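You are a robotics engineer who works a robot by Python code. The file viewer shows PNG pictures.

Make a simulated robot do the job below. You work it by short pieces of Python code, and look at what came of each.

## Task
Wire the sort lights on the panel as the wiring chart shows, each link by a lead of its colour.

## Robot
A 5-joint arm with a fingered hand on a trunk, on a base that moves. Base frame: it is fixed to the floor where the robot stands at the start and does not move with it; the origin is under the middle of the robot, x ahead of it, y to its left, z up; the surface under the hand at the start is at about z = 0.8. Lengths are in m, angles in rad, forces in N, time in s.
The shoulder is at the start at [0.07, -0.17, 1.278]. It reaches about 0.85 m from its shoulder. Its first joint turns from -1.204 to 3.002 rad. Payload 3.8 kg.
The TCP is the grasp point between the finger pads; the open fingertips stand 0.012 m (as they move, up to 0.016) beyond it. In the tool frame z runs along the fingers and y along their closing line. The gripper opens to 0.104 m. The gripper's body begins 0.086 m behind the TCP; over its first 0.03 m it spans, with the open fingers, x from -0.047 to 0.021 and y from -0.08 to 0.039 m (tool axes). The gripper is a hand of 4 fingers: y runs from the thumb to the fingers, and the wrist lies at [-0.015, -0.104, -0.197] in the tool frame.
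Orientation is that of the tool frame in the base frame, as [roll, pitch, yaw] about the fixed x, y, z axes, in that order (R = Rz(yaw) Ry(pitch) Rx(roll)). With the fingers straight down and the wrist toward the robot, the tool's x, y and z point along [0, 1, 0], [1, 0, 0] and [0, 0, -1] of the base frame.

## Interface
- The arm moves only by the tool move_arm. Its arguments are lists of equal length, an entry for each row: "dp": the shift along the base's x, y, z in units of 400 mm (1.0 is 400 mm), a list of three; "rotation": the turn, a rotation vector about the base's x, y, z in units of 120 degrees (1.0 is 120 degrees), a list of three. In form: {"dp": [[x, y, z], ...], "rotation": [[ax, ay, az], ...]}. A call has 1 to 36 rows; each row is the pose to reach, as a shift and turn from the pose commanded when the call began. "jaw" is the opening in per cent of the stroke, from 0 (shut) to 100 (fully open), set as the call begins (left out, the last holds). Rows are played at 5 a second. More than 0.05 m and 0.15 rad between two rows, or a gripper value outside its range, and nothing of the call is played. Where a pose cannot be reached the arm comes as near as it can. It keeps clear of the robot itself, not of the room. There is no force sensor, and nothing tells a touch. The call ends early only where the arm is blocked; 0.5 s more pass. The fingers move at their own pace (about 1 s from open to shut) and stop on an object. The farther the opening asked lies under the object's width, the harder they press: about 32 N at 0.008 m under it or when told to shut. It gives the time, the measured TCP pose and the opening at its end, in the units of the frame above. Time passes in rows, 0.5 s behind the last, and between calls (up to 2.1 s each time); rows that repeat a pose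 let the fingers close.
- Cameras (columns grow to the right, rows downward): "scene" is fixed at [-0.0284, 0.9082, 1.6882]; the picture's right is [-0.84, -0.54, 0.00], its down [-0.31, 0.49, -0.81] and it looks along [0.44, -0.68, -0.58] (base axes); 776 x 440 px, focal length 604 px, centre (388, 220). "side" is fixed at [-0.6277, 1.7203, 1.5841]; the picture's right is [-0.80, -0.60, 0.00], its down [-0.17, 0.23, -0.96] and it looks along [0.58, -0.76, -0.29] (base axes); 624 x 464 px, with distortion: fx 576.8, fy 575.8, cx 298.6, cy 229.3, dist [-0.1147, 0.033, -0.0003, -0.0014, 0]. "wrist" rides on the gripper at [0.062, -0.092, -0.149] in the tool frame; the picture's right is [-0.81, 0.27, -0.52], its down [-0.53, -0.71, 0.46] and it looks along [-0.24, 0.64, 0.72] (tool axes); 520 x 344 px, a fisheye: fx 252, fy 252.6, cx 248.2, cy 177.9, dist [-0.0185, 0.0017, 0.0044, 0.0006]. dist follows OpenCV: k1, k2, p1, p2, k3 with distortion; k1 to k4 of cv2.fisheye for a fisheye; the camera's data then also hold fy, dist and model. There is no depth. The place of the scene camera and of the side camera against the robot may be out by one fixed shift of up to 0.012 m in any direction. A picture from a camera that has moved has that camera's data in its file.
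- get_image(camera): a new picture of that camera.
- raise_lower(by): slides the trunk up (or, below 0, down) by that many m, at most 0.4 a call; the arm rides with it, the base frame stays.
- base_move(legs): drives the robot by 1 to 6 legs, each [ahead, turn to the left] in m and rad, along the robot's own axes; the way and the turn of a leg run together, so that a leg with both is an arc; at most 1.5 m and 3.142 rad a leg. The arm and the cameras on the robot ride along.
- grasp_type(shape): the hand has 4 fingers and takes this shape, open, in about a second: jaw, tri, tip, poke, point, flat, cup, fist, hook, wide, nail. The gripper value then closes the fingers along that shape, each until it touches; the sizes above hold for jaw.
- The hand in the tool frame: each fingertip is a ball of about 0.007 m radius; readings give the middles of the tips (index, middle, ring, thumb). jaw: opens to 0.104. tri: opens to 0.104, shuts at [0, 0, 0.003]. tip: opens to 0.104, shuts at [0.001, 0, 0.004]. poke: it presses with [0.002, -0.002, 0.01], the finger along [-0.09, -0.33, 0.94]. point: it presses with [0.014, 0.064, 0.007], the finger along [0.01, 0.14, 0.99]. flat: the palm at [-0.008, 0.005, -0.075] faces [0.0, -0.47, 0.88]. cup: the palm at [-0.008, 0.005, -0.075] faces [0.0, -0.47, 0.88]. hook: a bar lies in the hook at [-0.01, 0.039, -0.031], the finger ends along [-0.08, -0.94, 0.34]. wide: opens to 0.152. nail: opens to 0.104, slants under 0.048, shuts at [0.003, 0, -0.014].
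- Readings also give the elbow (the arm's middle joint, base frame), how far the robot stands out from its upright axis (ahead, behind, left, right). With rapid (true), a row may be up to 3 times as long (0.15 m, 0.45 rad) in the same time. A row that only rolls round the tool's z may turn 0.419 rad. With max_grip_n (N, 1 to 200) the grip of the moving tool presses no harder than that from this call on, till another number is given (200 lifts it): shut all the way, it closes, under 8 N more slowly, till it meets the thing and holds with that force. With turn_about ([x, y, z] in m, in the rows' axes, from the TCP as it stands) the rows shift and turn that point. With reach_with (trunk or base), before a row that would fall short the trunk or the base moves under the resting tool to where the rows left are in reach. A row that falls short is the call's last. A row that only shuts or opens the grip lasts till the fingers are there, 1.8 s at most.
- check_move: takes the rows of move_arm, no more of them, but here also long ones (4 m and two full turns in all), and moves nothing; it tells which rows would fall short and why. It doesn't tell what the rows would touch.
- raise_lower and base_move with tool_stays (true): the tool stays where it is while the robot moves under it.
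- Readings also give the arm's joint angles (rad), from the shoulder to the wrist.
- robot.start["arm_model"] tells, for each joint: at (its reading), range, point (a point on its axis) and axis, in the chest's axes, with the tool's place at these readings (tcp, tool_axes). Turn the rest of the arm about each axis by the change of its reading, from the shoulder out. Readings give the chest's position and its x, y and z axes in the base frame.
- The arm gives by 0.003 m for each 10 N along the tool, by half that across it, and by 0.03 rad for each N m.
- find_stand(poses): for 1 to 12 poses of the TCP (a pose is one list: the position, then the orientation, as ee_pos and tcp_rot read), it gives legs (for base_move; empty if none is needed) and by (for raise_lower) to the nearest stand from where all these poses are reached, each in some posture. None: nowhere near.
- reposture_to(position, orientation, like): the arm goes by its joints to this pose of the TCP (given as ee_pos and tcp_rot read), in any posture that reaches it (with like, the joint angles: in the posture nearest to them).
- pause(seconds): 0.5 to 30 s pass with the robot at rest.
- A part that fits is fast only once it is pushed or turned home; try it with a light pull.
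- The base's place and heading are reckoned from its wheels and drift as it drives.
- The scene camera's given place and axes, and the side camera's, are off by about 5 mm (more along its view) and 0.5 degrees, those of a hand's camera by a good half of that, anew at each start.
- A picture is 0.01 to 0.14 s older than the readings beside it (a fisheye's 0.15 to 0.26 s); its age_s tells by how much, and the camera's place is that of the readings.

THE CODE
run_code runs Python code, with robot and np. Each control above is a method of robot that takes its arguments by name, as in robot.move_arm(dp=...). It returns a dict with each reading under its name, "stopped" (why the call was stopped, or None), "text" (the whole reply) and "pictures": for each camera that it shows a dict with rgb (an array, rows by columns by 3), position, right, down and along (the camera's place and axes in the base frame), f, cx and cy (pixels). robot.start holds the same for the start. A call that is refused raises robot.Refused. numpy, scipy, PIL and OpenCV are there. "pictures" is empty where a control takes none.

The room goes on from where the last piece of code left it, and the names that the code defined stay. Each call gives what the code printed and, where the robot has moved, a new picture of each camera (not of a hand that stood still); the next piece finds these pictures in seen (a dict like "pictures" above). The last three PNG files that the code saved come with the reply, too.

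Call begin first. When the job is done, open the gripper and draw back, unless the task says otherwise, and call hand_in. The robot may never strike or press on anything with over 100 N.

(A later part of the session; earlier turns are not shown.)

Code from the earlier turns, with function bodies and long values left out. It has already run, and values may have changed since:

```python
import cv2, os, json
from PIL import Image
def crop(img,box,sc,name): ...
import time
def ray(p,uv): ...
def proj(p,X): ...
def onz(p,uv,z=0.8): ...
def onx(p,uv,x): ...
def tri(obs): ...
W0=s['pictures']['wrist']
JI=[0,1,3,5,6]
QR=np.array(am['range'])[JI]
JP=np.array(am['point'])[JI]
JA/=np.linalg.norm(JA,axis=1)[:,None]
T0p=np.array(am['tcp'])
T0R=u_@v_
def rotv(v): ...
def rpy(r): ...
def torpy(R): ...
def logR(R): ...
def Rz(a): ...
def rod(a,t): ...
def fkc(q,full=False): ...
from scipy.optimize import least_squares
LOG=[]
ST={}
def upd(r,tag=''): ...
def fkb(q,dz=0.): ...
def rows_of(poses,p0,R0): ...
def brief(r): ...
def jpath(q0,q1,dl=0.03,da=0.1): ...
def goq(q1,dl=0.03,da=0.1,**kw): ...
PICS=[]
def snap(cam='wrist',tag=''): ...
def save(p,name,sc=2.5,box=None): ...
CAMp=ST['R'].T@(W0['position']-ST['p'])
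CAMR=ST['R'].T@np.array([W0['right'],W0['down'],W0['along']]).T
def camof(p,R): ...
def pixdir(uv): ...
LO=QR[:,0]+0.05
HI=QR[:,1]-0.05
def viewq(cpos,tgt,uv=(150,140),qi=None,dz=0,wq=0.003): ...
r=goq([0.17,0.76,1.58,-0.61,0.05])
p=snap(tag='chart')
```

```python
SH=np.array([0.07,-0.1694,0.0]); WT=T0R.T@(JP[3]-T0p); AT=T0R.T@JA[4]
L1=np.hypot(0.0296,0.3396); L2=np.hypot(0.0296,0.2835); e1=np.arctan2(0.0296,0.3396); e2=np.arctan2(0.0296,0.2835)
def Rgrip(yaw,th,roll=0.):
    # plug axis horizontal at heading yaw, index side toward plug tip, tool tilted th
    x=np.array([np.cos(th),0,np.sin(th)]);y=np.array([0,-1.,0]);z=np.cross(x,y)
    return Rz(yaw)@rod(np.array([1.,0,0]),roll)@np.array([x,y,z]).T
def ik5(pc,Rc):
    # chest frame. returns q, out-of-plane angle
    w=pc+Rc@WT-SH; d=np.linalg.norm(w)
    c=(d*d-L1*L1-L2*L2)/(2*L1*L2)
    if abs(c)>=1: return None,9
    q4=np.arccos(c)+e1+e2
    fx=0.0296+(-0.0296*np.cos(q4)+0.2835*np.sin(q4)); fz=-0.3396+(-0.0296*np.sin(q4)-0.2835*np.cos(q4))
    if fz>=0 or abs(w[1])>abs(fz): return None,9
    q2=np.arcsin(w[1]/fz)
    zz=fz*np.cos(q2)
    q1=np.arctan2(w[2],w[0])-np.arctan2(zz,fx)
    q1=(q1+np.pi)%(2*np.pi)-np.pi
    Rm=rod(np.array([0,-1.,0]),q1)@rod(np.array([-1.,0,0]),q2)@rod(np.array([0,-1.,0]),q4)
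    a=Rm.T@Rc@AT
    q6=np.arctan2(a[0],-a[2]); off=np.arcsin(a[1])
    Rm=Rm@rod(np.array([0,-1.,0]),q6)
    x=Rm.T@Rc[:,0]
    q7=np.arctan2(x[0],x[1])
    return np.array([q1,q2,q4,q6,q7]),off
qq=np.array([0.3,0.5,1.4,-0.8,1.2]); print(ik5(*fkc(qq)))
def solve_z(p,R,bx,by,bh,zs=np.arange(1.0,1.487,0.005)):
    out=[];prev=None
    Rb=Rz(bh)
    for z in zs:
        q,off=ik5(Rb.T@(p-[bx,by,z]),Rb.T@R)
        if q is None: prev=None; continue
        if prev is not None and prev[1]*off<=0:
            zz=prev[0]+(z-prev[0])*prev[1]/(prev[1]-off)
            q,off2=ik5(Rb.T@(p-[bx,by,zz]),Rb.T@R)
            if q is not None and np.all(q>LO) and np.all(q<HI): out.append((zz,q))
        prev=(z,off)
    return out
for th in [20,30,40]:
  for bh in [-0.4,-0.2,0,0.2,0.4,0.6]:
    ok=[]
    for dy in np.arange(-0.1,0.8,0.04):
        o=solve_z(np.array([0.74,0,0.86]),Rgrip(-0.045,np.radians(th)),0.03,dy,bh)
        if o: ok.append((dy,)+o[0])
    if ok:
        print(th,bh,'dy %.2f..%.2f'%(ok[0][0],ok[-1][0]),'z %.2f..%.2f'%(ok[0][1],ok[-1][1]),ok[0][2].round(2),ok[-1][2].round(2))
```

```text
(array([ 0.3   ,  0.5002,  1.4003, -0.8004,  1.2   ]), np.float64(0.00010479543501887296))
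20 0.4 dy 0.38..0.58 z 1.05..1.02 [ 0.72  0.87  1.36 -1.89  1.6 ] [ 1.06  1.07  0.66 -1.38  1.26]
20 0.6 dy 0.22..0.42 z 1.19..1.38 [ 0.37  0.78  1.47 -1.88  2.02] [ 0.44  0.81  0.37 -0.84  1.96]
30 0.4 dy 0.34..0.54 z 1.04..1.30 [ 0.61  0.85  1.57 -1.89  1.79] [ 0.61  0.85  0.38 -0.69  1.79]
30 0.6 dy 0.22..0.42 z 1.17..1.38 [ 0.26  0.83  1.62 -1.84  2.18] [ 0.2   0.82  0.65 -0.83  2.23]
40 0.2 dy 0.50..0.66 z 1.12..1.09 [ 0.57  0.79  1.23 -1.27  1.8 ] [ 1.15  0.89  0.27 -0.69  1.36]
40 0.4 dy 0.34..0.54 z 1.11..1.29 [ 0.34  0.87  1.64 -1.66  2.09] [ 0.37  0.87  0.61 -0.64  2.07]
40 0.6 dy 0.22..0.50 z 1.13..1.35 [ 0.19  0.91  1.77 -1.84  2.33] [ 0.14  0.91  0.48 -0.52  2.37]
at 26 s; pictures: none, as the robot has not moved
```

```python
ENV=dict(zt=0.8,x0=0.762,yaw=-0.045)   # face plane passes (x0,0)
def body(q,cp=None,cR=None):
    cp=ST['cp'] if cp is None else cp; cR=ST['cR'] if cR is None else cR
    p,R,pts,axs=fkc(q,True)
    P=[];rad=[];nm=[]
    for t in (0.5,1.0): P.append(pts[1]+(pts[2]-pts[1])*t);rad.append(0.06);nm.append('upper')
    for t in (0.33,0.66,1.0): P.append(pts[2]+(pts[3]-pts[2])*t);rad.append(0.058);nm.append('fore')
    P.append(pts[4]);rad.append(0.045);nm.append('flange')
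    for c,r_,n in [((0.062,-0.092,-0.155),0.03,'cam'),((-0.012,-0.035,-0.115),0.04,'palm'),((-0.012,0.015,-0.08),0.036,'palm2'),((0,-0.04,-0.05),0.022,'thumb'),((-0.028,0.02,-0.035),0.012,'ring')]:
        P.append(p+R@np.array(c));rad.append(r_);nm.append(n)
    for c in [(0,0.025,0.003),(0,-0.025,0.003)]:
        P.append(p+R@np.array(c));rad.append(0.008);nm.append('tip')
    return cp+np.array(P)@cR.T,np.array(rad),nm
def clear(q,cp=None,cR=None,skip=()):
    P,rad,nm=body(q,cp,cR)
    n=np.array([np.cos(ENV['yaw']),np.sin(ENV['yaw']),0])
    dface=-(P-[ENV['x0'],0,0])@n
    dtop=P[:,2]-1.14
    dp=np.where(dtop>0,np.hypot(np.maximum(dface,0),dtop),dface)-rad
    edge=dface-0.43
    dt=np.where(edge>0,np.hypot(edge,np.maximum(P[:,2]-ENV['zt'],0)),P[:,2]-ENV['zt'])-rad
    dw=P[:,1]+0.72-rad
    m=np.array([n_ not in skip for n_ in nm])
    D=np.stack([dt,dp,dw])[:,m]; nm=[n_ for n_ in nm if n_ not in skip]
    return D,nm
def cl_txt(qs,**k):
    best=[(9,'')]*3
    for q in qs:
        D,nm=clear(q,**k)
        for i in range(3):
            j=D[i].argmin()
            if D[i,j]<best[i][0]: best[i]=(round(float(D[i,j]),3),nm[j])
    return best
def viewq2(tgt,dist,dirv,uv=(140,150),qi=None,zc=None,marg=0.035,wd=0.05):
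    d=CAMR@pixdir(uv); qi=ST['q'] if qi is None else np.array(qi); dirv=np.array(dirv,float);dirv/=np.linalg.norm(dirv)
    cp=ST['cp'].copy()
    if zc: cp[2]=zc
    def f(q):
        p,R=fkc(q);p=cp+ST['cR']@p;R=ST['cR']@R; c=p+R@CAMp; v=np.array(tgt)-c; L=np.linalg.norm(v); v/=L
        D,nm=clear(q,cp=cp)
        return np.r_[L-dist,wd*(v-dirv),0.1*(R@d-v),0.002*(q-qi),3*np.minimum(D.ravel()-marg,0)]
    o=least_squares(f,np.clip(qi,LO+1e-3,HI-1e-3),bounds=(LO,HI)); p,R=fkb(o.x,cp[2]-ST['cp'][2])
    c=p+R@CAMp
    print('q',o.x.round(2),'tcp',p.round(3),'cam',c.round(3),'d %.3f'%np.linalg.norm(c-tgt),'pix',proj(camof(p,R),tgt)[0].round(),cl_txt([o.x],cp=cp))
    return o.x
robot.grasp_type(shape='tip'); r=upd(robot.move_arm(dp=[[0,0,0]],rotation=[[0,0,0]],jaw=35))
for zc in (1.28,1.397):
    for t in ([0.478,-0.33,0.805],[0.517,-0.218,0.805],[0.647,-0.22,0.805],[0.47,-0.07,0.805]):
        viewq2(np.array(t),0.1,[0,0,-1],zc=zc,qi=[0.1,0.3,1.5,-0.6,0])
```

```text
q [ 0.14  0.38  1.58 -0.8  -0.93] tcp [ 0.582 -0.389  0.849] cam [ 0.421 -0.309  0.895] d 0.109 pix [ 93. 129.] [(0.034, 'tip'), (0.134, 'tip'), (0.307, 'tip')]
q [ 0.24  0.1   1.54 -0.8  -1.27] tcp [ 0.632 -0.251  0.849] cam [ 0.456 -0.211  0.895] d 0.109 pix [ 93. 129.] [(0.034, 'tip'), (0.093, 'tip'), (0.441, 'tip')]
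q [ 0.33  0.21  1.24 -0.3  -0.46] tcp [ 0.689 -0.301  0.855] cam [ 0.522 -0.22   0.875] d 0.143 pix [120. 153.] [(0.034, 'tip'), (0.03, 'tip'), (0.397, 'fore')]
q [ 0.1  -0.2   1.7  -0.81 -1.32] tcp [ 0.588 -0.101  0.844] cam [ 0.41  -0.086  0.896] d 0.110 pix [ 86. 136.] [(0.034, 'tip'), (0.146, 'tip'), (0.525, 'upper')]
q [ 0.19  0.29  1.12 -0.36 -1.04] tcp [ 0.586 -0.381  0.849] cam [ 0.42  -0.313  0.895] d 0.109 pix [ 93. 129.] [(0.034, 'tip'), (0.131, 'tip'), (0.313, 'tip')]
q [ 0.28  0.07  1.06 -0.36 -1.3 ] tcp [ 0.633 -0.249  0.849] cam [ 0.456 -0.212  0.895] d 0.109 pix [ 93. 129.] [(0.034, 'tip'), (0.093, 'tip'), (0.443, 'tip')]
q [ 0.69  0.16  0.08  0.58 -0.51] tcp [ 0.689 -0.301  0.857] cam [ 0.522 -0.22   0.866] d 0.139 pix [116. 157.] [(0.034, 'tip'), (0.031, 'tip'), (0.396, 'fore')]
q [ 0.13 -0.2   1.24 -0.4  -1.55] tcp [ 0.59  -0.08   0.848] cam [ 0.41  -0.079  0.895] d 0.109 pix [ 92. 132.] [(0.034, 'tip'), (0.147, 'tip'), (0.525, 'upper')]
at 31 s; pictures: scene, wrist, side
```

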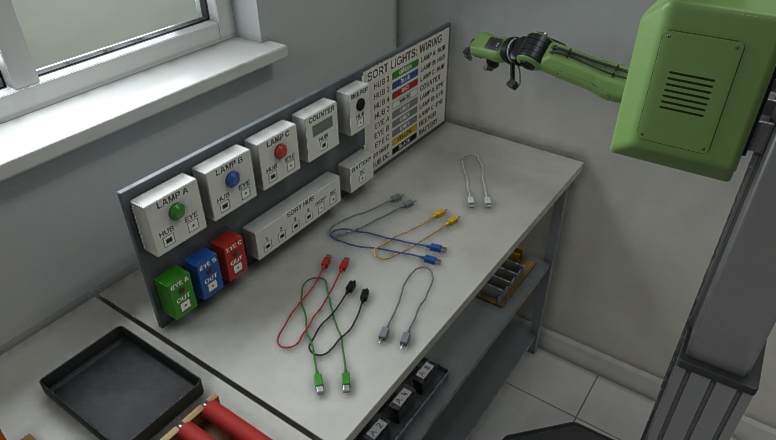

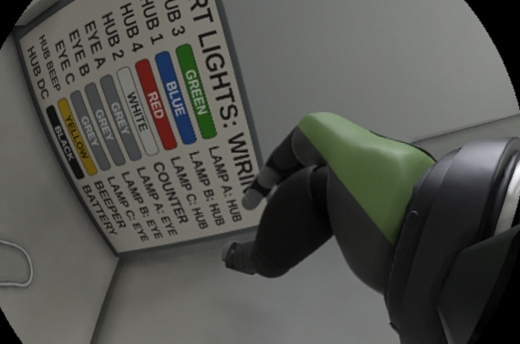

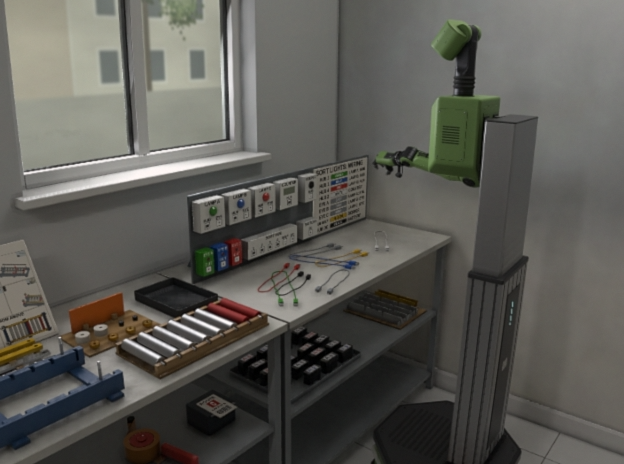

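```python
def safe_goq(q,minc=0.02,**kw):
    qs=jpath(ST['q'],np.array(q,float)); c=cl_txt(qs)
    if min(x[0] for x in c)<minc: raise Exception('clearance '+str(c))
    return goq(q,**kw)
def rect(p,center,ex,ey,w,h,res):
    # resample the picture on a plane
    xs=(np.arange(int(w/res))+0.5)*res-w/2; ys=(np.arange(int(h/res))+0.5)*res-h/2
    X=np.array(center)+xs[None,:,None]*np.array(ex)+ys[:,None,None]*np.array(ey)
    uv=proj(p,X.reshape(-1,3)).reshape(len(ys),len(xs),2).astype(np.float32)
    return cv2.remap(p['rgb'],uv[...,0],uv[...,1],cv2.INTER_CUBIC)
def zoom(p,X,half=50,sc=6):
    u,v=proj(p,X)[0] if len(X)==3 else X
    M=np.array([[1/sc,0,u-half],[0,1/sc,v-half]])
    return cv2.warpAffine(p['rgb'],M,(int(2*half*sc),int(2*half*sc)),flags=cv2.INTER_CUBIC|cv2.WARP_INVERSE_MAP)
ims=[]
for t,q in [([0.478,-0.33,0.805],[0.19,0.29,1.14,-0.36,-1.04]),([0.517,-0.218,0.805],[0.28,0.07,1.08,-0.36,-1.3]),([0.47,-0.07,0.805],[0.13,-0.15,1.26,-0.4,-1.55])]:
    r=safe_goq(q); p=snap(tag='plugs'); ims.append(zoom(p,t,85,4)); print(fkb(ST['q'])[0]-ST['p'])
for i,im in enumerate(ims): Image.fromarray(im).save('abc'[i]+'.png')
```

```text
t 33.1 stop None p [0.589, -0.3833, 0.856] rot [-2.782, 0.976, 2.556] q [ 0.19   0.291  1.134 -0.356 -1.042] chest [0.0004, 0.0011, 1.3968] w 0.0385
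[-0.0002  0.0021 -0.0013]
t 34.7 stop None p [0.6345, -0.2484, 0.8523] rot [-2.785, 0.971, 2.734] q [ 0.283  0.07   1.07  -0.356 -1.3  ] chest [0.0001, 0.0003, 1.3968] w 0.0385
[0.0003 0.0017 0.0004]
t 36.4 stop None p [0.5936, -0.1135, 0.853] rot [-2.785, 0.972, 2.911] q [ 0.131 -0.15   1.265 -0.403 -1.555] chest [0.0, 0.0011, 1.3968] w 0.0385
[0.0002 0.0013 0.001 ]
at 36 s; pictures: scene, wrist, side, a.png, b.png, c.png
```

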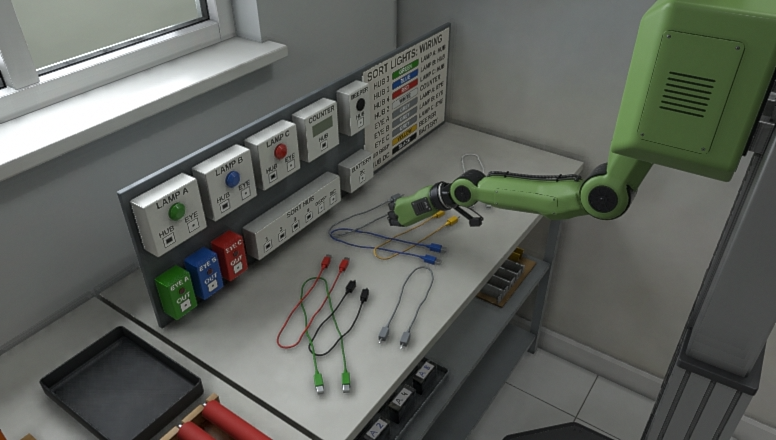

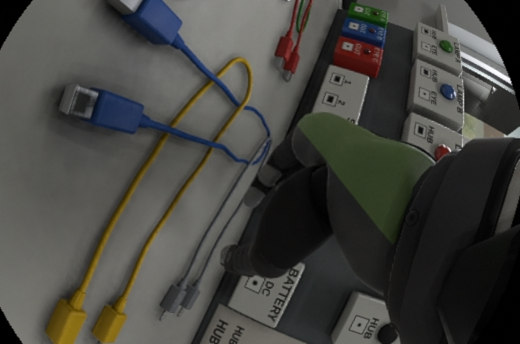

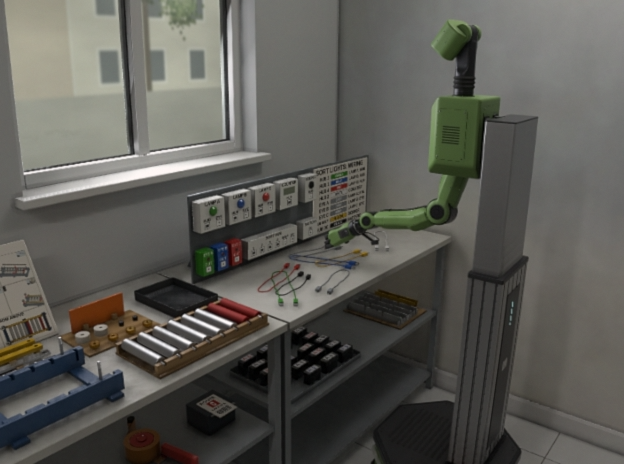

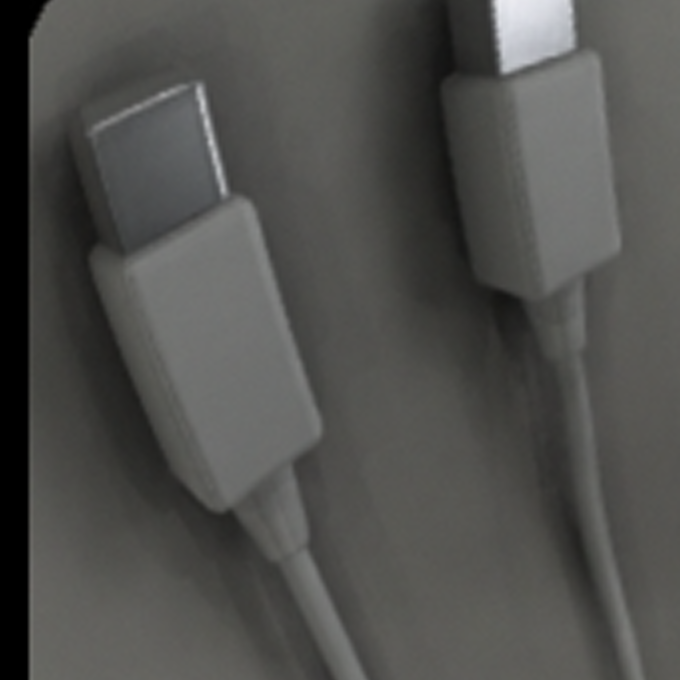

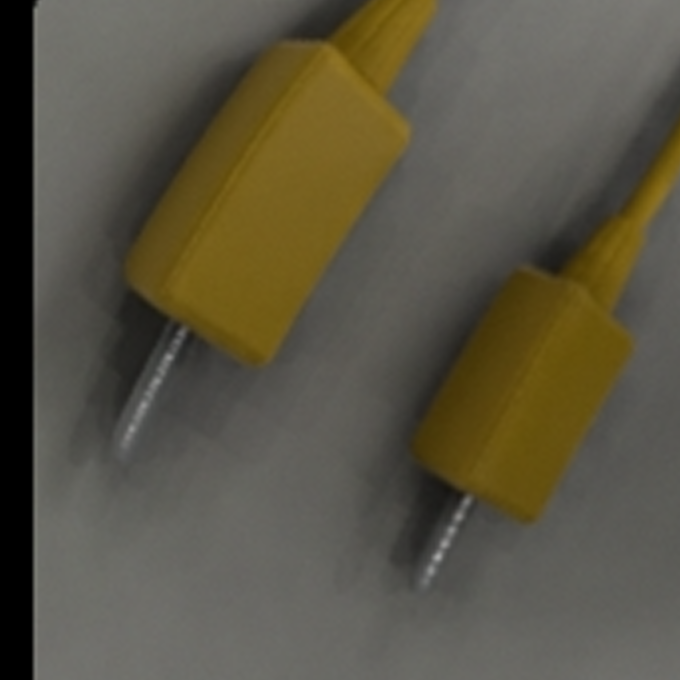

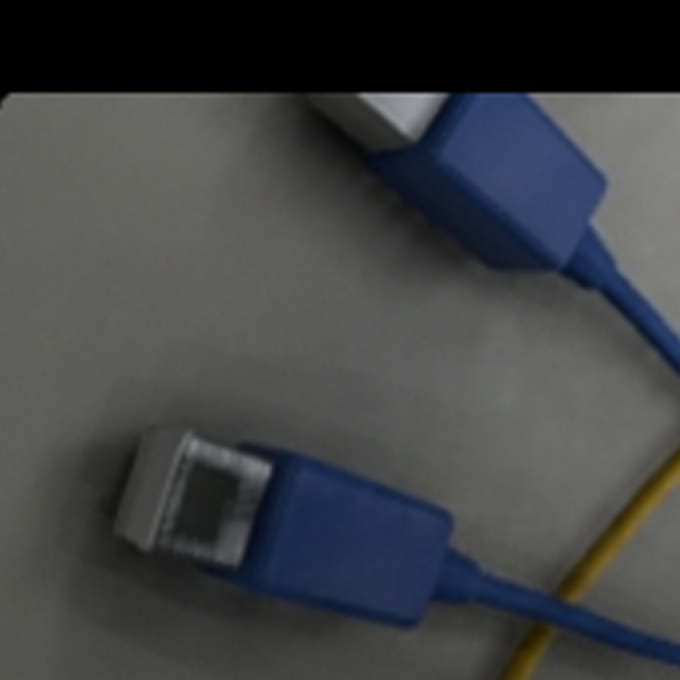

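```python
QV=[]
for t,dv in [([0.757,-0.05,0.86],[1,0,-0.5]),([0.752,-0.185,0.86],[1,0,-0.3]),([0.759,-0.05,1.02],[1,0,0]),([0.752,-0.185,1.02],[1,0,0]),([0.762,0.04,0.86],[1,0.3,-0.4]),([0.762,0.05,1.02],[1,0.3,0])]:
    for qi in ([0.6,0,1.5,-1.2,0],[0.6,0.3,1.2,-1.0,1.5],[0.6,0.3,1.2,0.5,-1.5]):
        QV.append(viewq2(np.array(t),0.1,dv,uv=(150,130),qi=qi,marg=0.03))
    print()
```

```text
q [ 0.83 -0.03  0.19 -0.31  0.71] tcp [ 0.696 -0.108  0.838] cam [ 0.621 -0.074  1.005] d 0.200 pix [162. 154.] [(0.026, 'tip'), (0.029, 'palm2'), (0.497, 'upper')]
q [ 0.92 -0.16  0.2  -1.11  1.88] tcp [ 0.615 -0.019  0.852] cam [ 0.675 -0.06   1.023] d 0.183 pix [ 81. 111.] [(0.025, 'tip'), (0.056, 'cam'), (0.518, 'upper')]
q [ 0.69 -0.16  0.19  1.13 -1.48] tcp [ 0.712 -0.088  1.026] cam [ 0.577 -0.066  0.9  ] d 0.185 pix [38. 95.] [(0.071, 'cam'), (0.026, 'tip'), (0.519, 'upper')]

q [ 0.83  0.14  0.2  -0.34  0.62] tcp [ 0.691 -0.254  0.838] cam [ 0.622 -0.187  0.998] d 0.189 pix [146. 148.] [(0.028, 'tip'), (0.029, 'palm2'), (0.393, 'palm2')]
q [ 0.94  0.02  0.19 -1.21  1.75] tcp [ 0.608 -0.154  0.85 ] cam [ 0.682 -0.178  1.019] d 0.174 pix [ 73. 108.] [(0.025, 'tip'), (0.044, 'cam'), (0.474, 'palm2')]
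q [ 0.67  0.01  0.19  1.18 -1.42] tcp [ 0.705 -0.208  1.023] cam [ 0.577 -0.186  0.89 ] d 0.177 pix [43. 91.] [(0.06, 'cam'), (0.026, 'tip'), (0.482, 'tip')]

q [ 0.7  -0.16  0.64 -0.73  1.71] tcp [ 0.714 -0.01   0.906] cam [ 0.668 -0.058  1.079] d 0.109 pix [108. 103.] [(0.08, 'tip'), (0.029, 'tip'), (0.518, 'upper')]
q [ 0.7  -0.16  0.64 -0.73  1.72] tcp [ 0.715 -0.01   0.906] cam [ 0.668 -0.058  1.079] d 0.109 pix [107. 103.] [(0.08, 'tip'), (0.029, 'tip'), (0.518, 'upper')]
q [ 0.83 -0.2   0.17  1.31 -1.68] tcp [ 0.729 -0.074  1.159] cam [ 0.644 -0.058  0.994] d 0.118 pix [77. 85.] [(0.162, 'cam'), (0.029, 'tip'), (0.525, 'upper')]

q [ 0.63  0.05  0.82 -0.85  1.55] tcp [ 0.707 -0.175  0.9  ] cam [ 0.662 -0.178  1.08 ] d 0.109 pix [108. 103.] [(0.078, 'tip'), (0.029, 'tip'), (0.452, 'palm2')]
q [ 0.63  0.05  0.82 -0.85  1.56] tcp [ 0.707 -0.174  0.9  ] cam [ 0.662 -0.178  1.08 ] d 0.109 pix [107. 103.] [(0.078, 'tip'), (0.029, 'tip'), (0.452, 'palm2')]
q [ 0.81 -0.    0.2   1.37 -1.56] tcp [ 0.723 -0.202  1.158] cam [ 0.65  -0.187  0.988] d 0.107 pix [82. 88.] [(0.15, 'fore'), (0.028, 'tip'), (0.489, 'tip')]

q [ 0.91 -0.2   0.2  -1.04  1.6 ] tcp [0.608 0.021 0.853] cam [ 0.664 -0.008  1.028] d 0.200 pix [ 76. 111.] [(0.025, 'tip'), (0.069, 'cam'), (0.525, 'upper')]
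q [ 0.91 -0.2   0.2  -1.04  1.6 ] tcp [0.608 0.021 0.853] cam [ 0.664 -0.008  1.028] d 0.200 pix [ 76. 111.] [(0.025, 'tip'), (0.069, 'cam'), (0.525, 'upper')]
q [ 0.7  -0.2   0.17  1.11 -1.19] tcp [ 0.716 -0.053  1.02 ] cam [ 0.573 -0.018  0.907] d 0.203 pix [29. 95.] [(0.079, 'cam'), (0.025, 'tip'), (0.525, 'upper')]

q [ 0.94 -0.2   0.18 -0.54  1.25] tcp [0.709 0.034 0.903] cam [0.668 0.013 1.083] d 0.119 pix [101. 101.] [(0.081, 'tip'), (0.029, 'palm2'), (0.525, 'upper')]
q [ 0.94 -0.2   0.18 -0.54  1.25] tcp [0.709 0.034 0.903] cam [0.668 0.013 1.083] d 0.119 pix [101. 101.] [(0.081, 'tip'), (0.029, 'palm2'), (0.525, 'upper')]
q [ 0.84 -0.2   0.09  1.42 -1.04] tcp [ 0.723 -0.058  1.137] cam [ 0.626 -0.008  0.986] d 0.152 pix [46. 82.] [(0.148, 'fore'), (0.026, 'tip'), (0.525, 'upper')]
at 36 s; pictures: none, as the robot has not moved
```

```python
def plan_path(q0,q1,marg=0.04,N=6,cp=None):
    c=cl_txt(jpath(q0,q1),cp=cp)
    m0=np.minimum(clear(q0,cp=cp)[0],marg); m1=np.minimum(clear(q1,cp=cp)[0],marg)
    if min(x[0] for x in c)>=min(m0.min(),m1.min())-0.003: return [q1]
    ts=np.linspace(0,1,N+2)[1:-1]
    X0=np.array([q0+(q1-q0)*t for t in ts])
    def f(x):
        Q=np.vstack([q0,x.reshape(-1,5),q1])
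        return np.r_[(np.diff(Q,axis=0)*[1,1,1,.6,.3]).ravel()*0.1,np.concatenate([5*np.minimum(clear(q,cp=cp)[0].ravel()-marg-0.01,0) for q in Q[1:-1]])]
    o=least_squares(f,np.clip(X0,LO+1e-3,HI-1e-3).ravel(),bounds=(np.tile(LO,N),np.tile(HI,N)),max_nfev=40)
    return list(o.x.reshape(-1,5))+[q1]
def goqs(wps,dl=0.03,da=0.1,minc=0.015,verbose=True,skip=(),**kw):
    qs=[];qp=ST['q']
    for w in wps: qs+=jpath(qp,np.array(w,float),dl,da); qp=np.array(w,float)
    c=cl_txt(qs,skip=skip)
    if minc is not None and min(x[0] for x in c)<minc: raise Exception('clearance '+str(c))
    while qs:
        p0,R0=fkb(ST['q']); ch=qs[:30];qs=qs[30:]
        dp,ro=rows_of([fkb(q) for q in ch],p0,R0)
        r=upd(robot.move_arm(dp=dp,rotation=ro,**kw),'goq')
        if verbose or r['stopped']: brief(r)
        if r['stopped']: print(r['text']); raise Exception('stopped')
    return r
def go(q,**kw): return goqs(plan_path(ST['q'],np.array(q,float)),**kw)
ims=[]
for t,dv,qi in [([0.757,-0.05,0.86],[1,0,-0.5],[0.6,0.0,1.2,0.5,-1.5]),([0.759,-0.05,1.02],[1,0,0],[0.8,-0.2,0.3,1.3,-1.6]),([0.752,-0.185,1.02],[1,0,0],[0.8,-0.,0.3,1.3,-1.6])]:
    q=viewq2(np.array(t),0.11,dv,uv=(150,130),qi=qi,marg=0.045)
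    go(q); p=snap(tag='sock')
    ims.append(rect(p,t,[-0.045,-1,0],[0,0,-1],0.16,0.08,0.00016))
for i,im in enumerate(ims): Image.fromarray(im).save('abc'[i]+'.png')
```

```text
q [ 0.67 -0.17  0.19  1.21 -1.49] tcp [ 0.697 -0.089  1.029] cam [ 0.57  -0.066  0.895] d 0.191 pix [33. 91.] [(0.066, 'cam'), (0.04, 'tip'), (0.52, 'upper')]
t 37.7 stop None p [0.6651, -0.0988, 0.9145] rot [2.778, 1.324, 2.187] q [ 0.279 -0.169  0.958  0.199 -1.525] chest [0.0005, 0.0009, 1.3968] w 0.0385
q [ 0.81 -0.2   0.17  1.42 -1.64] tcp [ 0.709 -0.078  1.156] cam [ 0.636 -0.056  0.987] d 0.128 pix [66. 87.] [(0.15, 'fore'), (0.043, 'tip'), (0.525, 'upper')]
t 38.0 stop None p [0.6647, -0.0987, 0.9143] rot [2.785, 1.325, 2.194] q [ 0.279 -0.169  0.956  0.199 -1.527] chest [0.0001, 0.0007, 1.3968] w 0.0385
q [ 0.77 -0.    0.19  1.49 -1.54] tcp [ 0.698 -0.202  1.15 ] cam [ 0.636 -0.187  0.975] d 0.124 pix [79. 89.] [(0.132, 'fore'), (0.043, 'tip'), (0.488, 'tip')]
t 41.5 stop None p [0.6974, -0.2025, 1.149] rot [0.668, 0.692, 0.035] q [ 0.773 -0.003  0.194  1.484 -1.548] chest [0.0001, 0.0002, 1.3986] w 0.0385
at 41 s; pictures: scene, wrist, side, a.png, b.png, c.png
```

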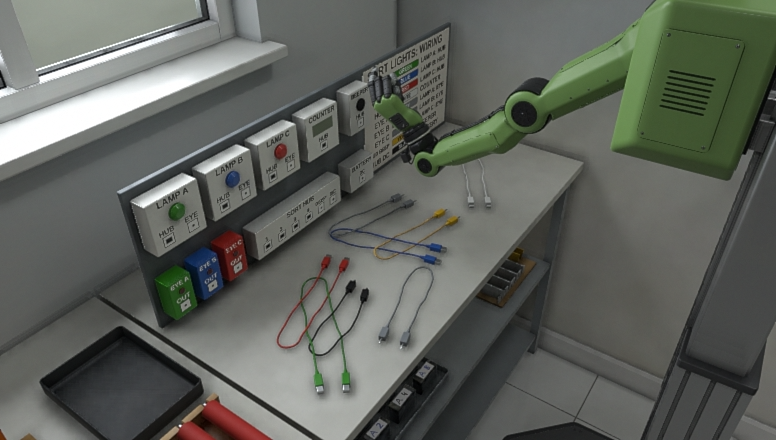

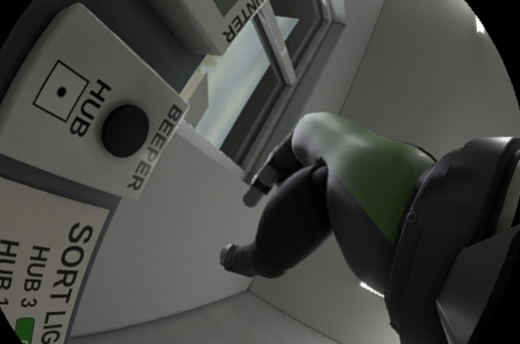

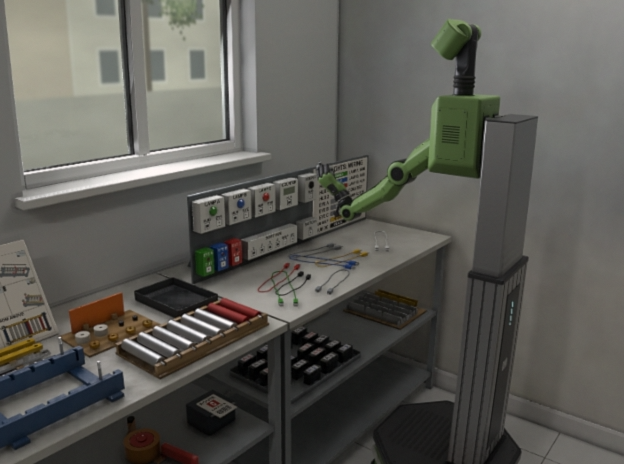

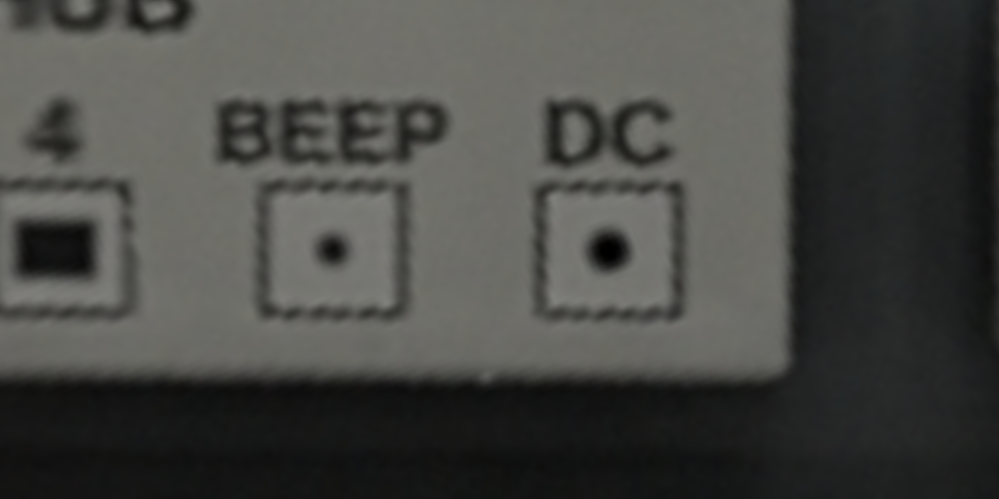

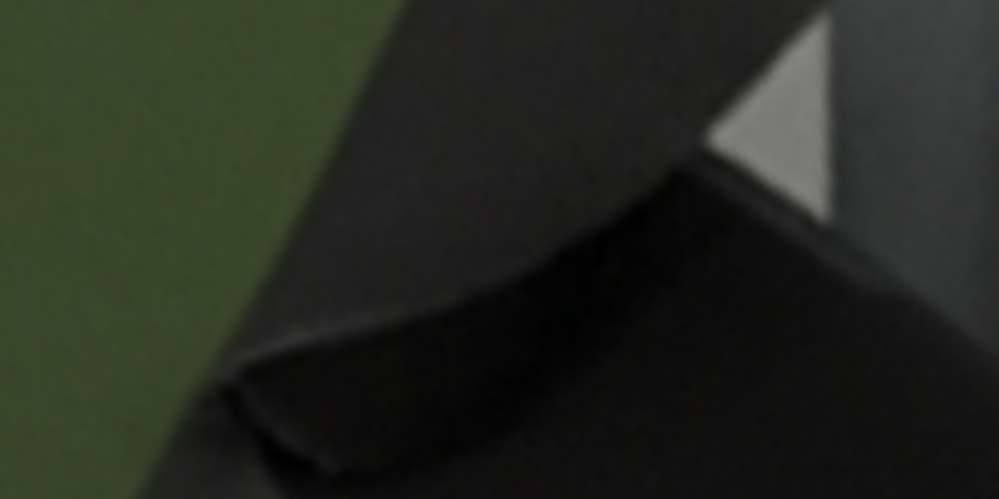

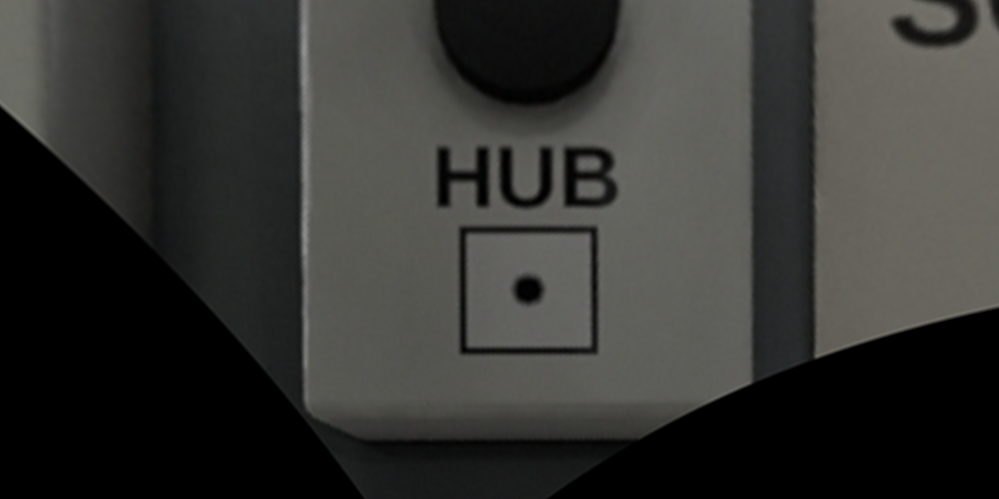

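```python
for t,r_ in LOG[-3:-1]: print(r_.keys()); print(r_['text']); print()
for t,r_ in LOG:
    q=np.array(r_['joint angles'])[JI]; p,R=fkc(q)
    print(t,(np.array(r_['ee_pos'])-p-[0,0,r_['chest position'][2]])*1000,logR(rpy(r_['tcp_rot'])@R.T)*1000,r_['chest position'])
for p in PICS:
    R=rpy(p['st']['tcp_rot']); Rc=np.array([p['right'],p['down'],p['along']]).T
    print(R.T@(p['position']-p['st']['ee_pos'])*1000, logR(CAMR.T@R.T@Rc)*1000,p['age_s'])
```

```text
dict_keys(['stopped', 'text', 'time_s', 'ee_pos', 'tcp_rot', 'grip_width', 'shape', 'fingertips', 'joint angles', 'elbow', 'out of reach, approached as far as the arm can', "joints allow a turn about the tool's z of", 'trunk travel left (down, up)', 'robot x, y, heading', 'stands out', 'chest position', 'chest axes'])
time_s: 37.7
ee_pos: [0.6651, -0.0988, 0.9145]
tcp_rot: [2.778, 1.324, 2.187]
grip_width: 0.0385
shape: tip
fingertips: [[0.0002, 0.0247, 0.0039], [-0.0089, -0.004, -0.0472], [-0.0241, -0.0074, -0.0549], [-0.0002, -0.0266, 0.0028]]
joint angles: [0.279, -0.169, 0.0, 0.958, 0.0, 0.199, -1.525]
elbow: [0.1894, -0.11, 1.0819]
out of reach, approached as far as the arm can: row 5 (row 5: the arm would meet the robot's body; short by 0.009 m and 0.035 rad)
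joints allow a turn about the tool's z of: [0.0, 0.0]
trunk travel left (down, up): [-0.85, 0.09]
robot x, y, heading: [0.0022, -0.0002, 0.004]
stands out: [0.692, 0.272, 0.309, 0.309]
chest position: [0.0005, 0.0009, 1.3968]
chest axes: [[1.0, 0.0, -0.0002], [0.0, 1.0, 0.0], [0.0002, 0.0, 1.0]]

dict_keys(['stopped', 'text', 'time_s', 'ee_pos', 'tcp_rot', 'grip_width', 'shape', 'fingertips', 'joint angles', 'elbow', 'out of reach, approached as far as the arm can', "joints allow a turn about the tool's z of", 'trunk travel left (down, up)', 'robot x, y, heading', 'stands out', 'chest position', 'chest axes'])
time_s: 38.0
ee_pos: [0.6647, -0.0987, 0.9143]
tcp_rot: [2.785, 1.325, 2.194]
grip_width: 0.0385
shape: tip
fingertips: [[0.0002, 0.0247, 0.0039], [-0.0089, -0.004, -0.0472], [-0.0241, -0.0074, -0.0549], [-0.0002, -0.0266, 0.0028]]
joint angles: [0.279, -0.169, 0.0, 0.956, 0.0, 0.199, -1.527]
elbow: [0.1894, -0.11, 1.0819]
out of reach, approached as far as the arm can: row 1 (row 1: the arm would meet the robot's body; short by 0.014 m and 0.07 rad)
joints allow a turn about the tool's z of: [0.0, 0.0]
trunk travel left (down, up): [-0.85, 0.09]
robot x, y, heading: [0.0022, -0.0002, 0.004]
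stands out: [0.692, 0.272, 0.309, 0.309]
chest position: [0.0001, 0.0007, 1.3968]
chest axes: [[1.0, 0.0, 0.0], [0.0, 1.0, 0.0001], [0.0, -0.0001, 1.0]]

 [-0.755  -1.7734 -0.0328] [ 0.2789  0.7653 -1.458 ] [-0.0014, -0.0, 1.2783]
 [-0.7786 -1.844  -0.0513] [-0.9244  0.7484  0.1394] [-0.0014, -0.0, 1.2783]
 [-0.2143 -0.2414 -1.989 ] [-0.9211  0.7485  0.1198] [0.0005, 0.0006, 1.3968]
goq [ 0.3106 -1.4558  0.6234] [-2.2269  1.4735  0.2672] [0.0003, 0.0009, 1.3968]
 [-0.1603 -1.5442 -0.2045] [-0.5144  1.6347 -1.41  ] [0.0002, 0.0005, 1.3968]
goq [ 0.5412 -1.1029  1.2888] [ 0.6564 -0.2181  0.2877] [0.0004, 0.0011, 1.3968]
goq [-0.2149 -1.156  -0.5685] [ 1.6455 -0.205   0.3275] [0.0001, 0.0003, 1.3968]
goq [-0.0428 -0.2761 -0.8116] [-0.3329  1.4201 -0.3726] [0.0, 0.0011, 1.3968]
goq [-0.3092 -1.3168 -0.2183] [0.6197 1.1359 0.2511] [0.0005, 0.0009, 1.3968]
goq [-0.3824 -1.3112  0.4565] [ 0.8854  0.1088 -0.1227] [0.0001, 0.0007, 1.3968]
goq [-0.1082  0.0577 -1.7118] [0.534  1.615  1.2267] [0.0001, 0.0002, 1.3986]
[  64.5916  -92.9829 -148.2724] [-2.4042  0.8462 -0.1387] 0.175
[  63.5711  -91.0792 -148.5119] [-1.8473 -0.3006 -1.6775] 0.17
[  61.0417  -90.3745 -149.6864] [-2.6789 -0.093  -1.2473] 0.167
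[  62.8435  -90.7734 -150.0387] [0.7397 1.1994 0.9539] 0.18
[  62.9066  -91.3039 -148.6158] [ 0.4334  0.3699 -2.4078] 0.161
[  62.8013  -91.3599 -148.5563] [ 0.38    0.4085 -1.3246] 0.16
[  62.441   -92.4483 -147.1789] [-2.49    1.8081 -1.8878] 0.17
at 41 s; pictures: none, as the robot has not moved
```

```python
LO[1]=-0.13
OOR='out of reach, approached as far as the arm can'
def goqs(wps,dl=0.03,da=0.1,minc=0.015,verbose=False,skip=(),**kw):
    qs=[];qp=ST['q']
    for w in wps: qs+=jpath(qp,np.array(w,float),dl,da); qp=np.array(w,float)
    c=cl_txt(qs,skip=skip)
    if minc is not None and min(x[0] for x in c)<minc: raise Exception('clearance '+str(c))
    while qs:
        p0,R0=fkb(ST['q']); ch=qs[:30];qs=qs[30:]
        dp,ro=rows_of([fkb(q) for q in ch],p0,R0)
        r=upd(robot.move_arm(dp=dp,rotation=ro,**kw),'goq')
        if verbose or r['stopped']: brief(r)
        if r['stopped'] or OOR in r: print(r['text']); raise Exception('stopped')
    return r
def sheet(ps,name,cols=3):
    ims=[p['rgb'] if isinstance(p,dict) else p for p in ps]
    while len(ims)%cols: ims.append(np.zeros_like(ims[0]))
    Image.fromarray(np.vstack([np.hstack(ims[i:i+cols]) for i in range(0,len(ims),cols)])).save(name)
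n0=len(PICS); t0=time.time()
V=[([0.759,-0.05,1.03],0.14,[1,0,0],[0.8,-0.1,0.3,1.3,-1.6]),
([0.757,-0.05,0.87],0.19,[1,0,-0.3],[0.6,-0.1,0.5,0.9,-1.5]),
([0.757,-0.03,0.95],0.28,[1,0.2,-0.2],[0.4,-0.1,1.2,0.3,-1.]),
([0.757,-0.03,0.95],0.28,[1,0.5,-0.2],[0.4,0.2,1.4,-0.3,0]),
([0.757,-0.05,0.95],0.25,[1,0.3,-0.6],[0.4,0.0,1.5,-1.0,0.3]),
([0.76,0.05,0.95],0.25,[1,0.5,-0.6],[0.4,-0.1,1.4,-1.0,0.8]),
([0.759,-0.05,1.02],0.14,[1,0,-0.6],[0.7,-0.1,0.7,-0.7,1.7]),
([0.757,-0.06,0.88],0.2,[1,0,-1.2],[0.8,-0.1,0.4,-1.0,1.8]),
([0.752,-0.185,0.88],0.2,[1,0,-1.2],[0.8,0.1,0.4,-0.5,0.7]),
([0.752,-0.15,0.95],0.24,[1,0.8,-0.5],[0.6,0.5,1.3,-1.0,0.5]),
([0.752,-0.12,0.95],0.3,[1,0.3,-0.4],[0.3,0.2,1.9,-1.3,1.5]),
([0.76,0.1,0.95],0.38,[1,0.6,-0.5],[0.3,-0.1,1.9,-1.3,0.8])]
for t,d,dv,qi in V:
    q=viewq2(np.array(t),d,dv,uv=(160,130),qi=qi,marg=0.045)
    go(q); robot.pause(seconds=0.5); p=snap(tag='cal0')
sheet(PICS[n0:],'a.png'); print(time.time()-t0)
```

```text
q [ 0.8  -0.13  0.09  1.52 -1.24] tcp [ 0.701 -0.114  1.127] cam [ 0.621 -0.073  0.964] d 0.154 pix [ 95. 110.] [(0.126, 'fore'), (0.043, 'tip'), (0.513, 'upper')]
q [ 0.56 -0.13  0.34  1.03 -1.3 ] tcp [ 0.694 -0.11   0.985] cam [ 0.55  -0.078  0.872] d 0.209 pix [ 98. 117.] [(0.044, 'cam'), (0.043, 'tip'), (0.513, 'upper')]
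q [ 0.2  -0.11  1.49 -0.25 -0.86] tcp [ 0.666 -0.13   1.015] cam [ 0.487 -0.081  1.004] d 0.280 pix [160. 129.] [(0.18, 'cam'), (0.064, 'tip'), (0.51, 'upper')]
q [ 0.22 -0.06  1.47 -0.29 -0.64] tcp [ 0.667 -0.148  1.001] cam [ 0.49  -0.092  1.008] d 0.280 pix [156. 119.] [(0.178, 'tip'), (0.061, 'tip'), (0.5, 'upper')]
q [ 0.4   0.    1.33 -0.77  0.09] tcp [ 0.677 -0.152  0.962] cam [ 0.545 -0.09   1.077] d 0.250 pix [157. 128.] [(0.143, 'tip'), (0.045, 'tip'), (0.49, 'upper')]
q [ 0.45 -0.13  1.19 -0.74  0.2 ] tcp [ 0.681 -0.06   0.944] cam [ 0.557 -0.022  1.077] d 0.250 pix [151. 124.] [(0.128, 'tip'), (0.045, 'tip'), (0.512, 'upper')]
q [ 0.6  -0.13  0.97 -0.98  1.43] tcp [ 0.694 -0.036  0.936] cam [ 0.653 -0.063  1.115] d 0.143 pix [145. 112.] [(0.113, 'tip'), (0.044, 'tip'), (0.513, 'upper')]
q [ 0.7  -0.04  0.63 -0.85  0.84] tcp [ 0.671 -0.103  0.863] cam [ 0.639 -0.077  1.044] d 0.203 pix [165. 130.] [(0.045, 'tip'), (0.045, 'palm2'), (0.497, 'upper')]
q [ 0.64  0.13  0.73 -0.81  0.71] tcp [ 0.669 -0.239  0.864] cam [ 0.624 -0.177  1.033] d 0.200 pix [158. 130.] [(0.05, 'tip'), (0.045, 'palm2'), (0.404, 'palm2')]
q [ 0.32  0.18  1.32 -0.5   0.12] tcp [ 0.674 -0.263  0.959] cam [ 0.529 -0.178  1.038] d 0.241 pix [142. 117.] [(0.136, 'tip'), (0.045, 'tip'), (0.412, 'fore')]
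q [ 0.21  0.1   1.68 -0.63 -0.6 ] tcp [ 0.646 -0.224  1.034] cam [ 0.474 -0.158  1.057] d 0.300 pix [158. 124.] [(0.214, 'tip'), (0.076, 'tip'), (0.458, 'upper')]
q [ 0.27 -0.13  1.78 -1.15 -0.09] tcp [ 0.604 -0.092  1.027] cam [ 0.469 -0.046  1.147] d 0.380 pix [134. 107.] [(0.209, 'tip'), (0.121, 'tip'), (0.513, 'upper')]
52.920926570892334
at 73 s; pictures: scene, wrist, side, a.png
```

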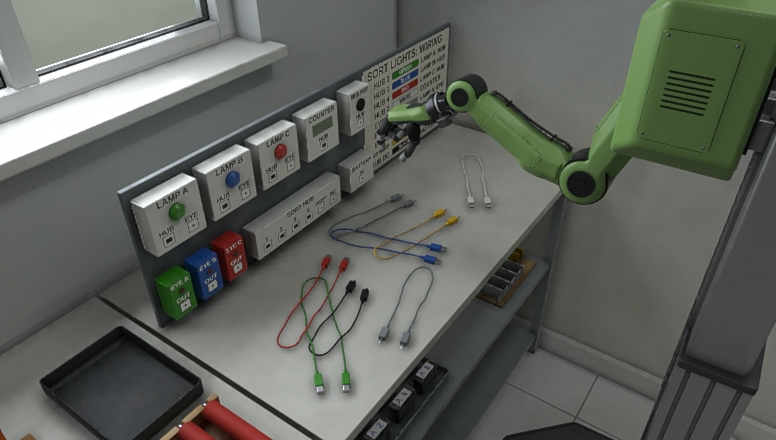

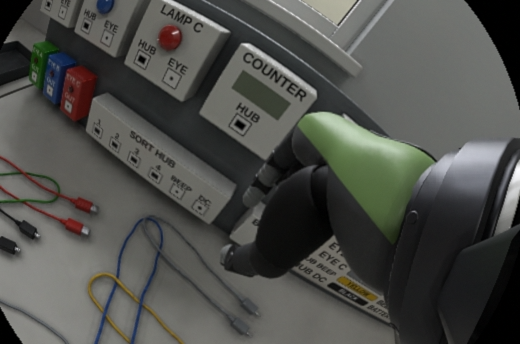

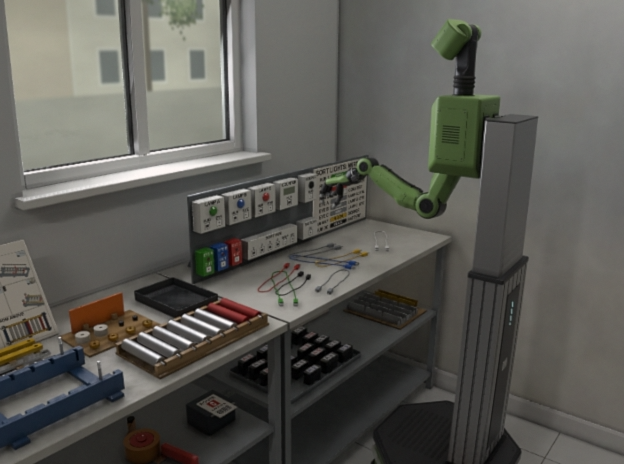

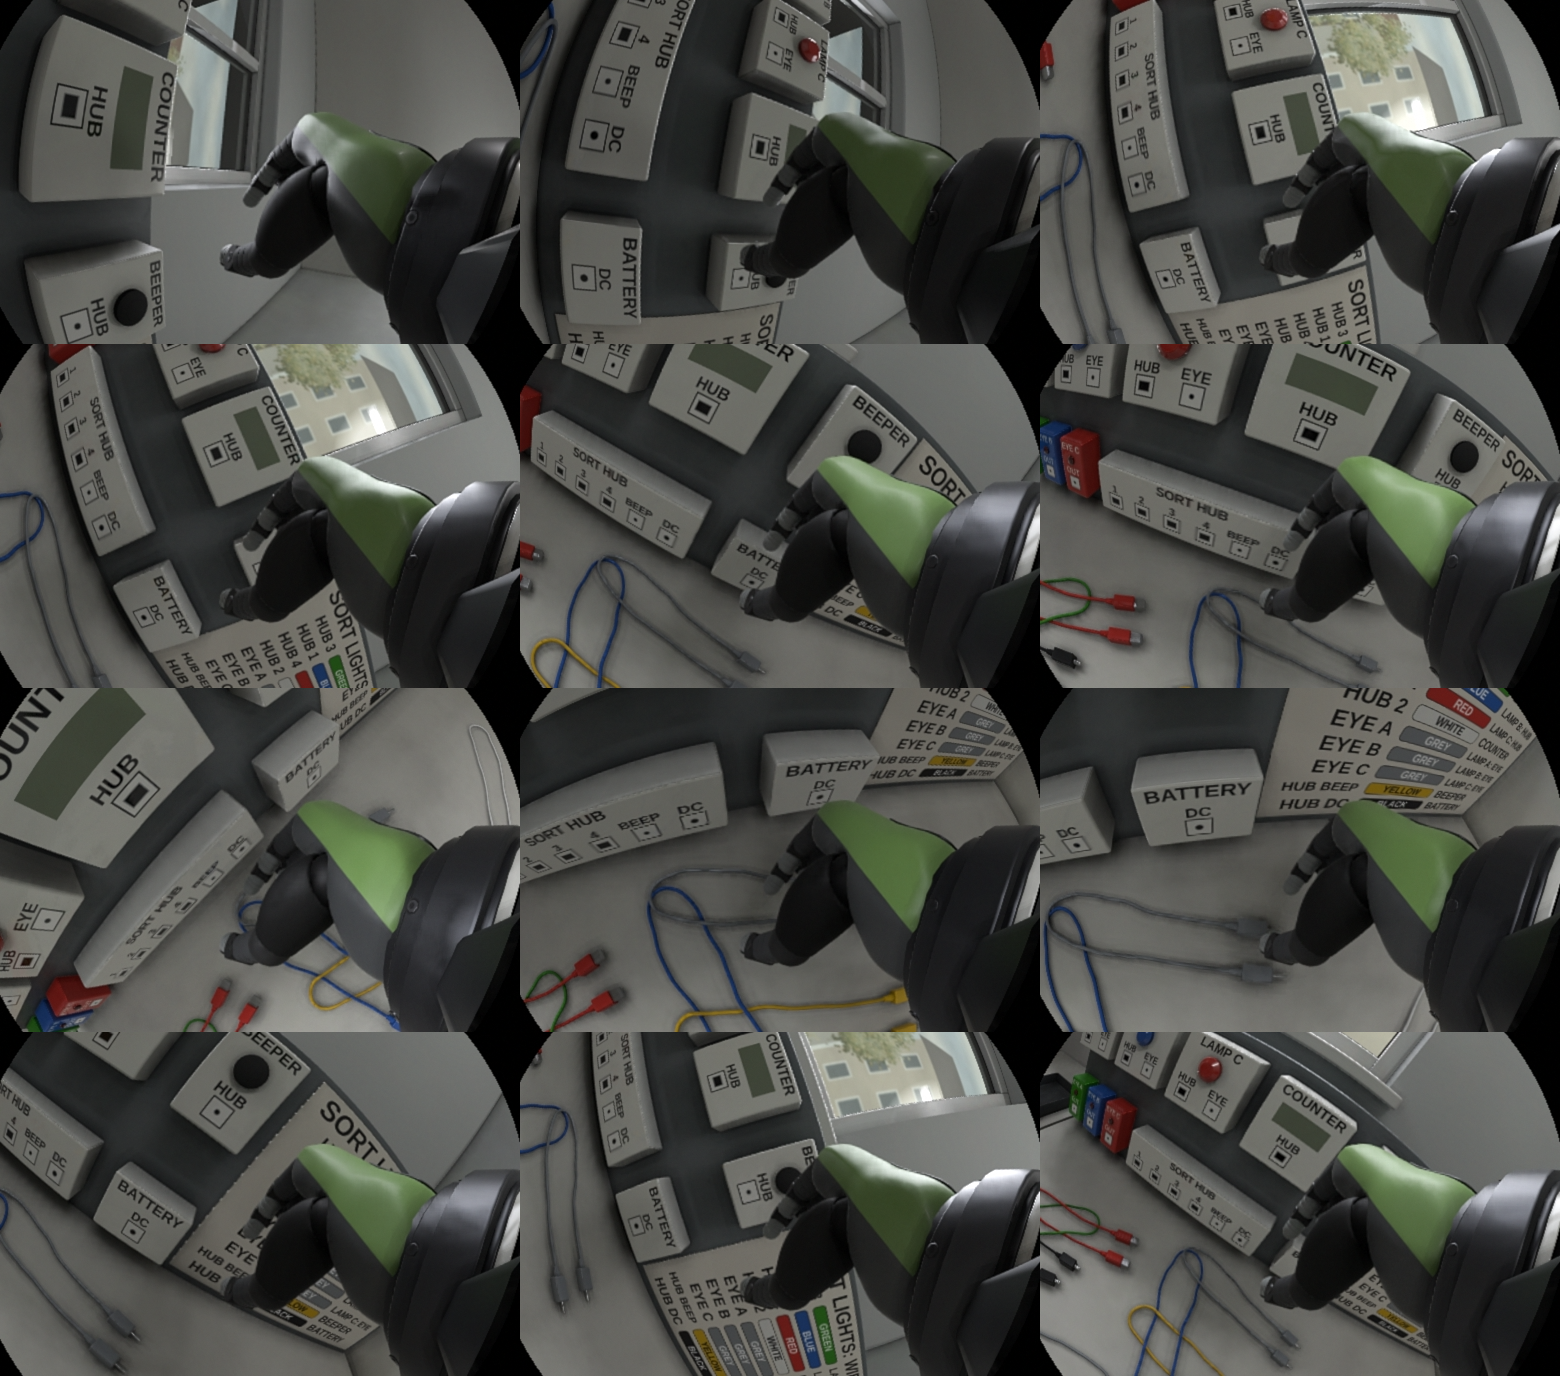

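```python
SD=seen['side']; SC=seen['scene']
crop(SD['rgb'],(200,270,540,464),4.5,'a.png')
im=rect(SD,[0.1,0.0,0.0],[0,-1,0],[-1,0,0],1.8,1.2,0.0015)
Image.fromarray(im).save('b.png')
for uv in [(376,410),(520,238),(583,162),(355,436),(450,325)]: print(onz(SC,uv,0.8))
for uv in [(289,323),(451,237),(370,280)]: print(onz(SD,uv,0.8))
print(onz(SD,(433,388),0),onz(SC,(533,352),0))
crop(np.clip(SC['rgb'].astype(float)*1.8,0,255).astype(np.uint8),(340,200,640,440),4,'c.png')
```

```text
[0.3474 0.358  0.8   ]
[ 0.3272 -0.2433  0.8   ]
[ 0.314  -0.6832  0.8   ]
[0.3484 0.4205 0.8   ]
[0.3342 0.1057 0.8   ]
[0.3622 0.4608 0.8   ]
[ 0.3134 -0.6701  0.8   ]
[0.3439 0.0045 0.8   ]
[ 0.3382 -0.6721  0.    ] [ 0.3398 -0.6595  0.    ]
at 73 s; pictures: a.png, b.png, c.png
```

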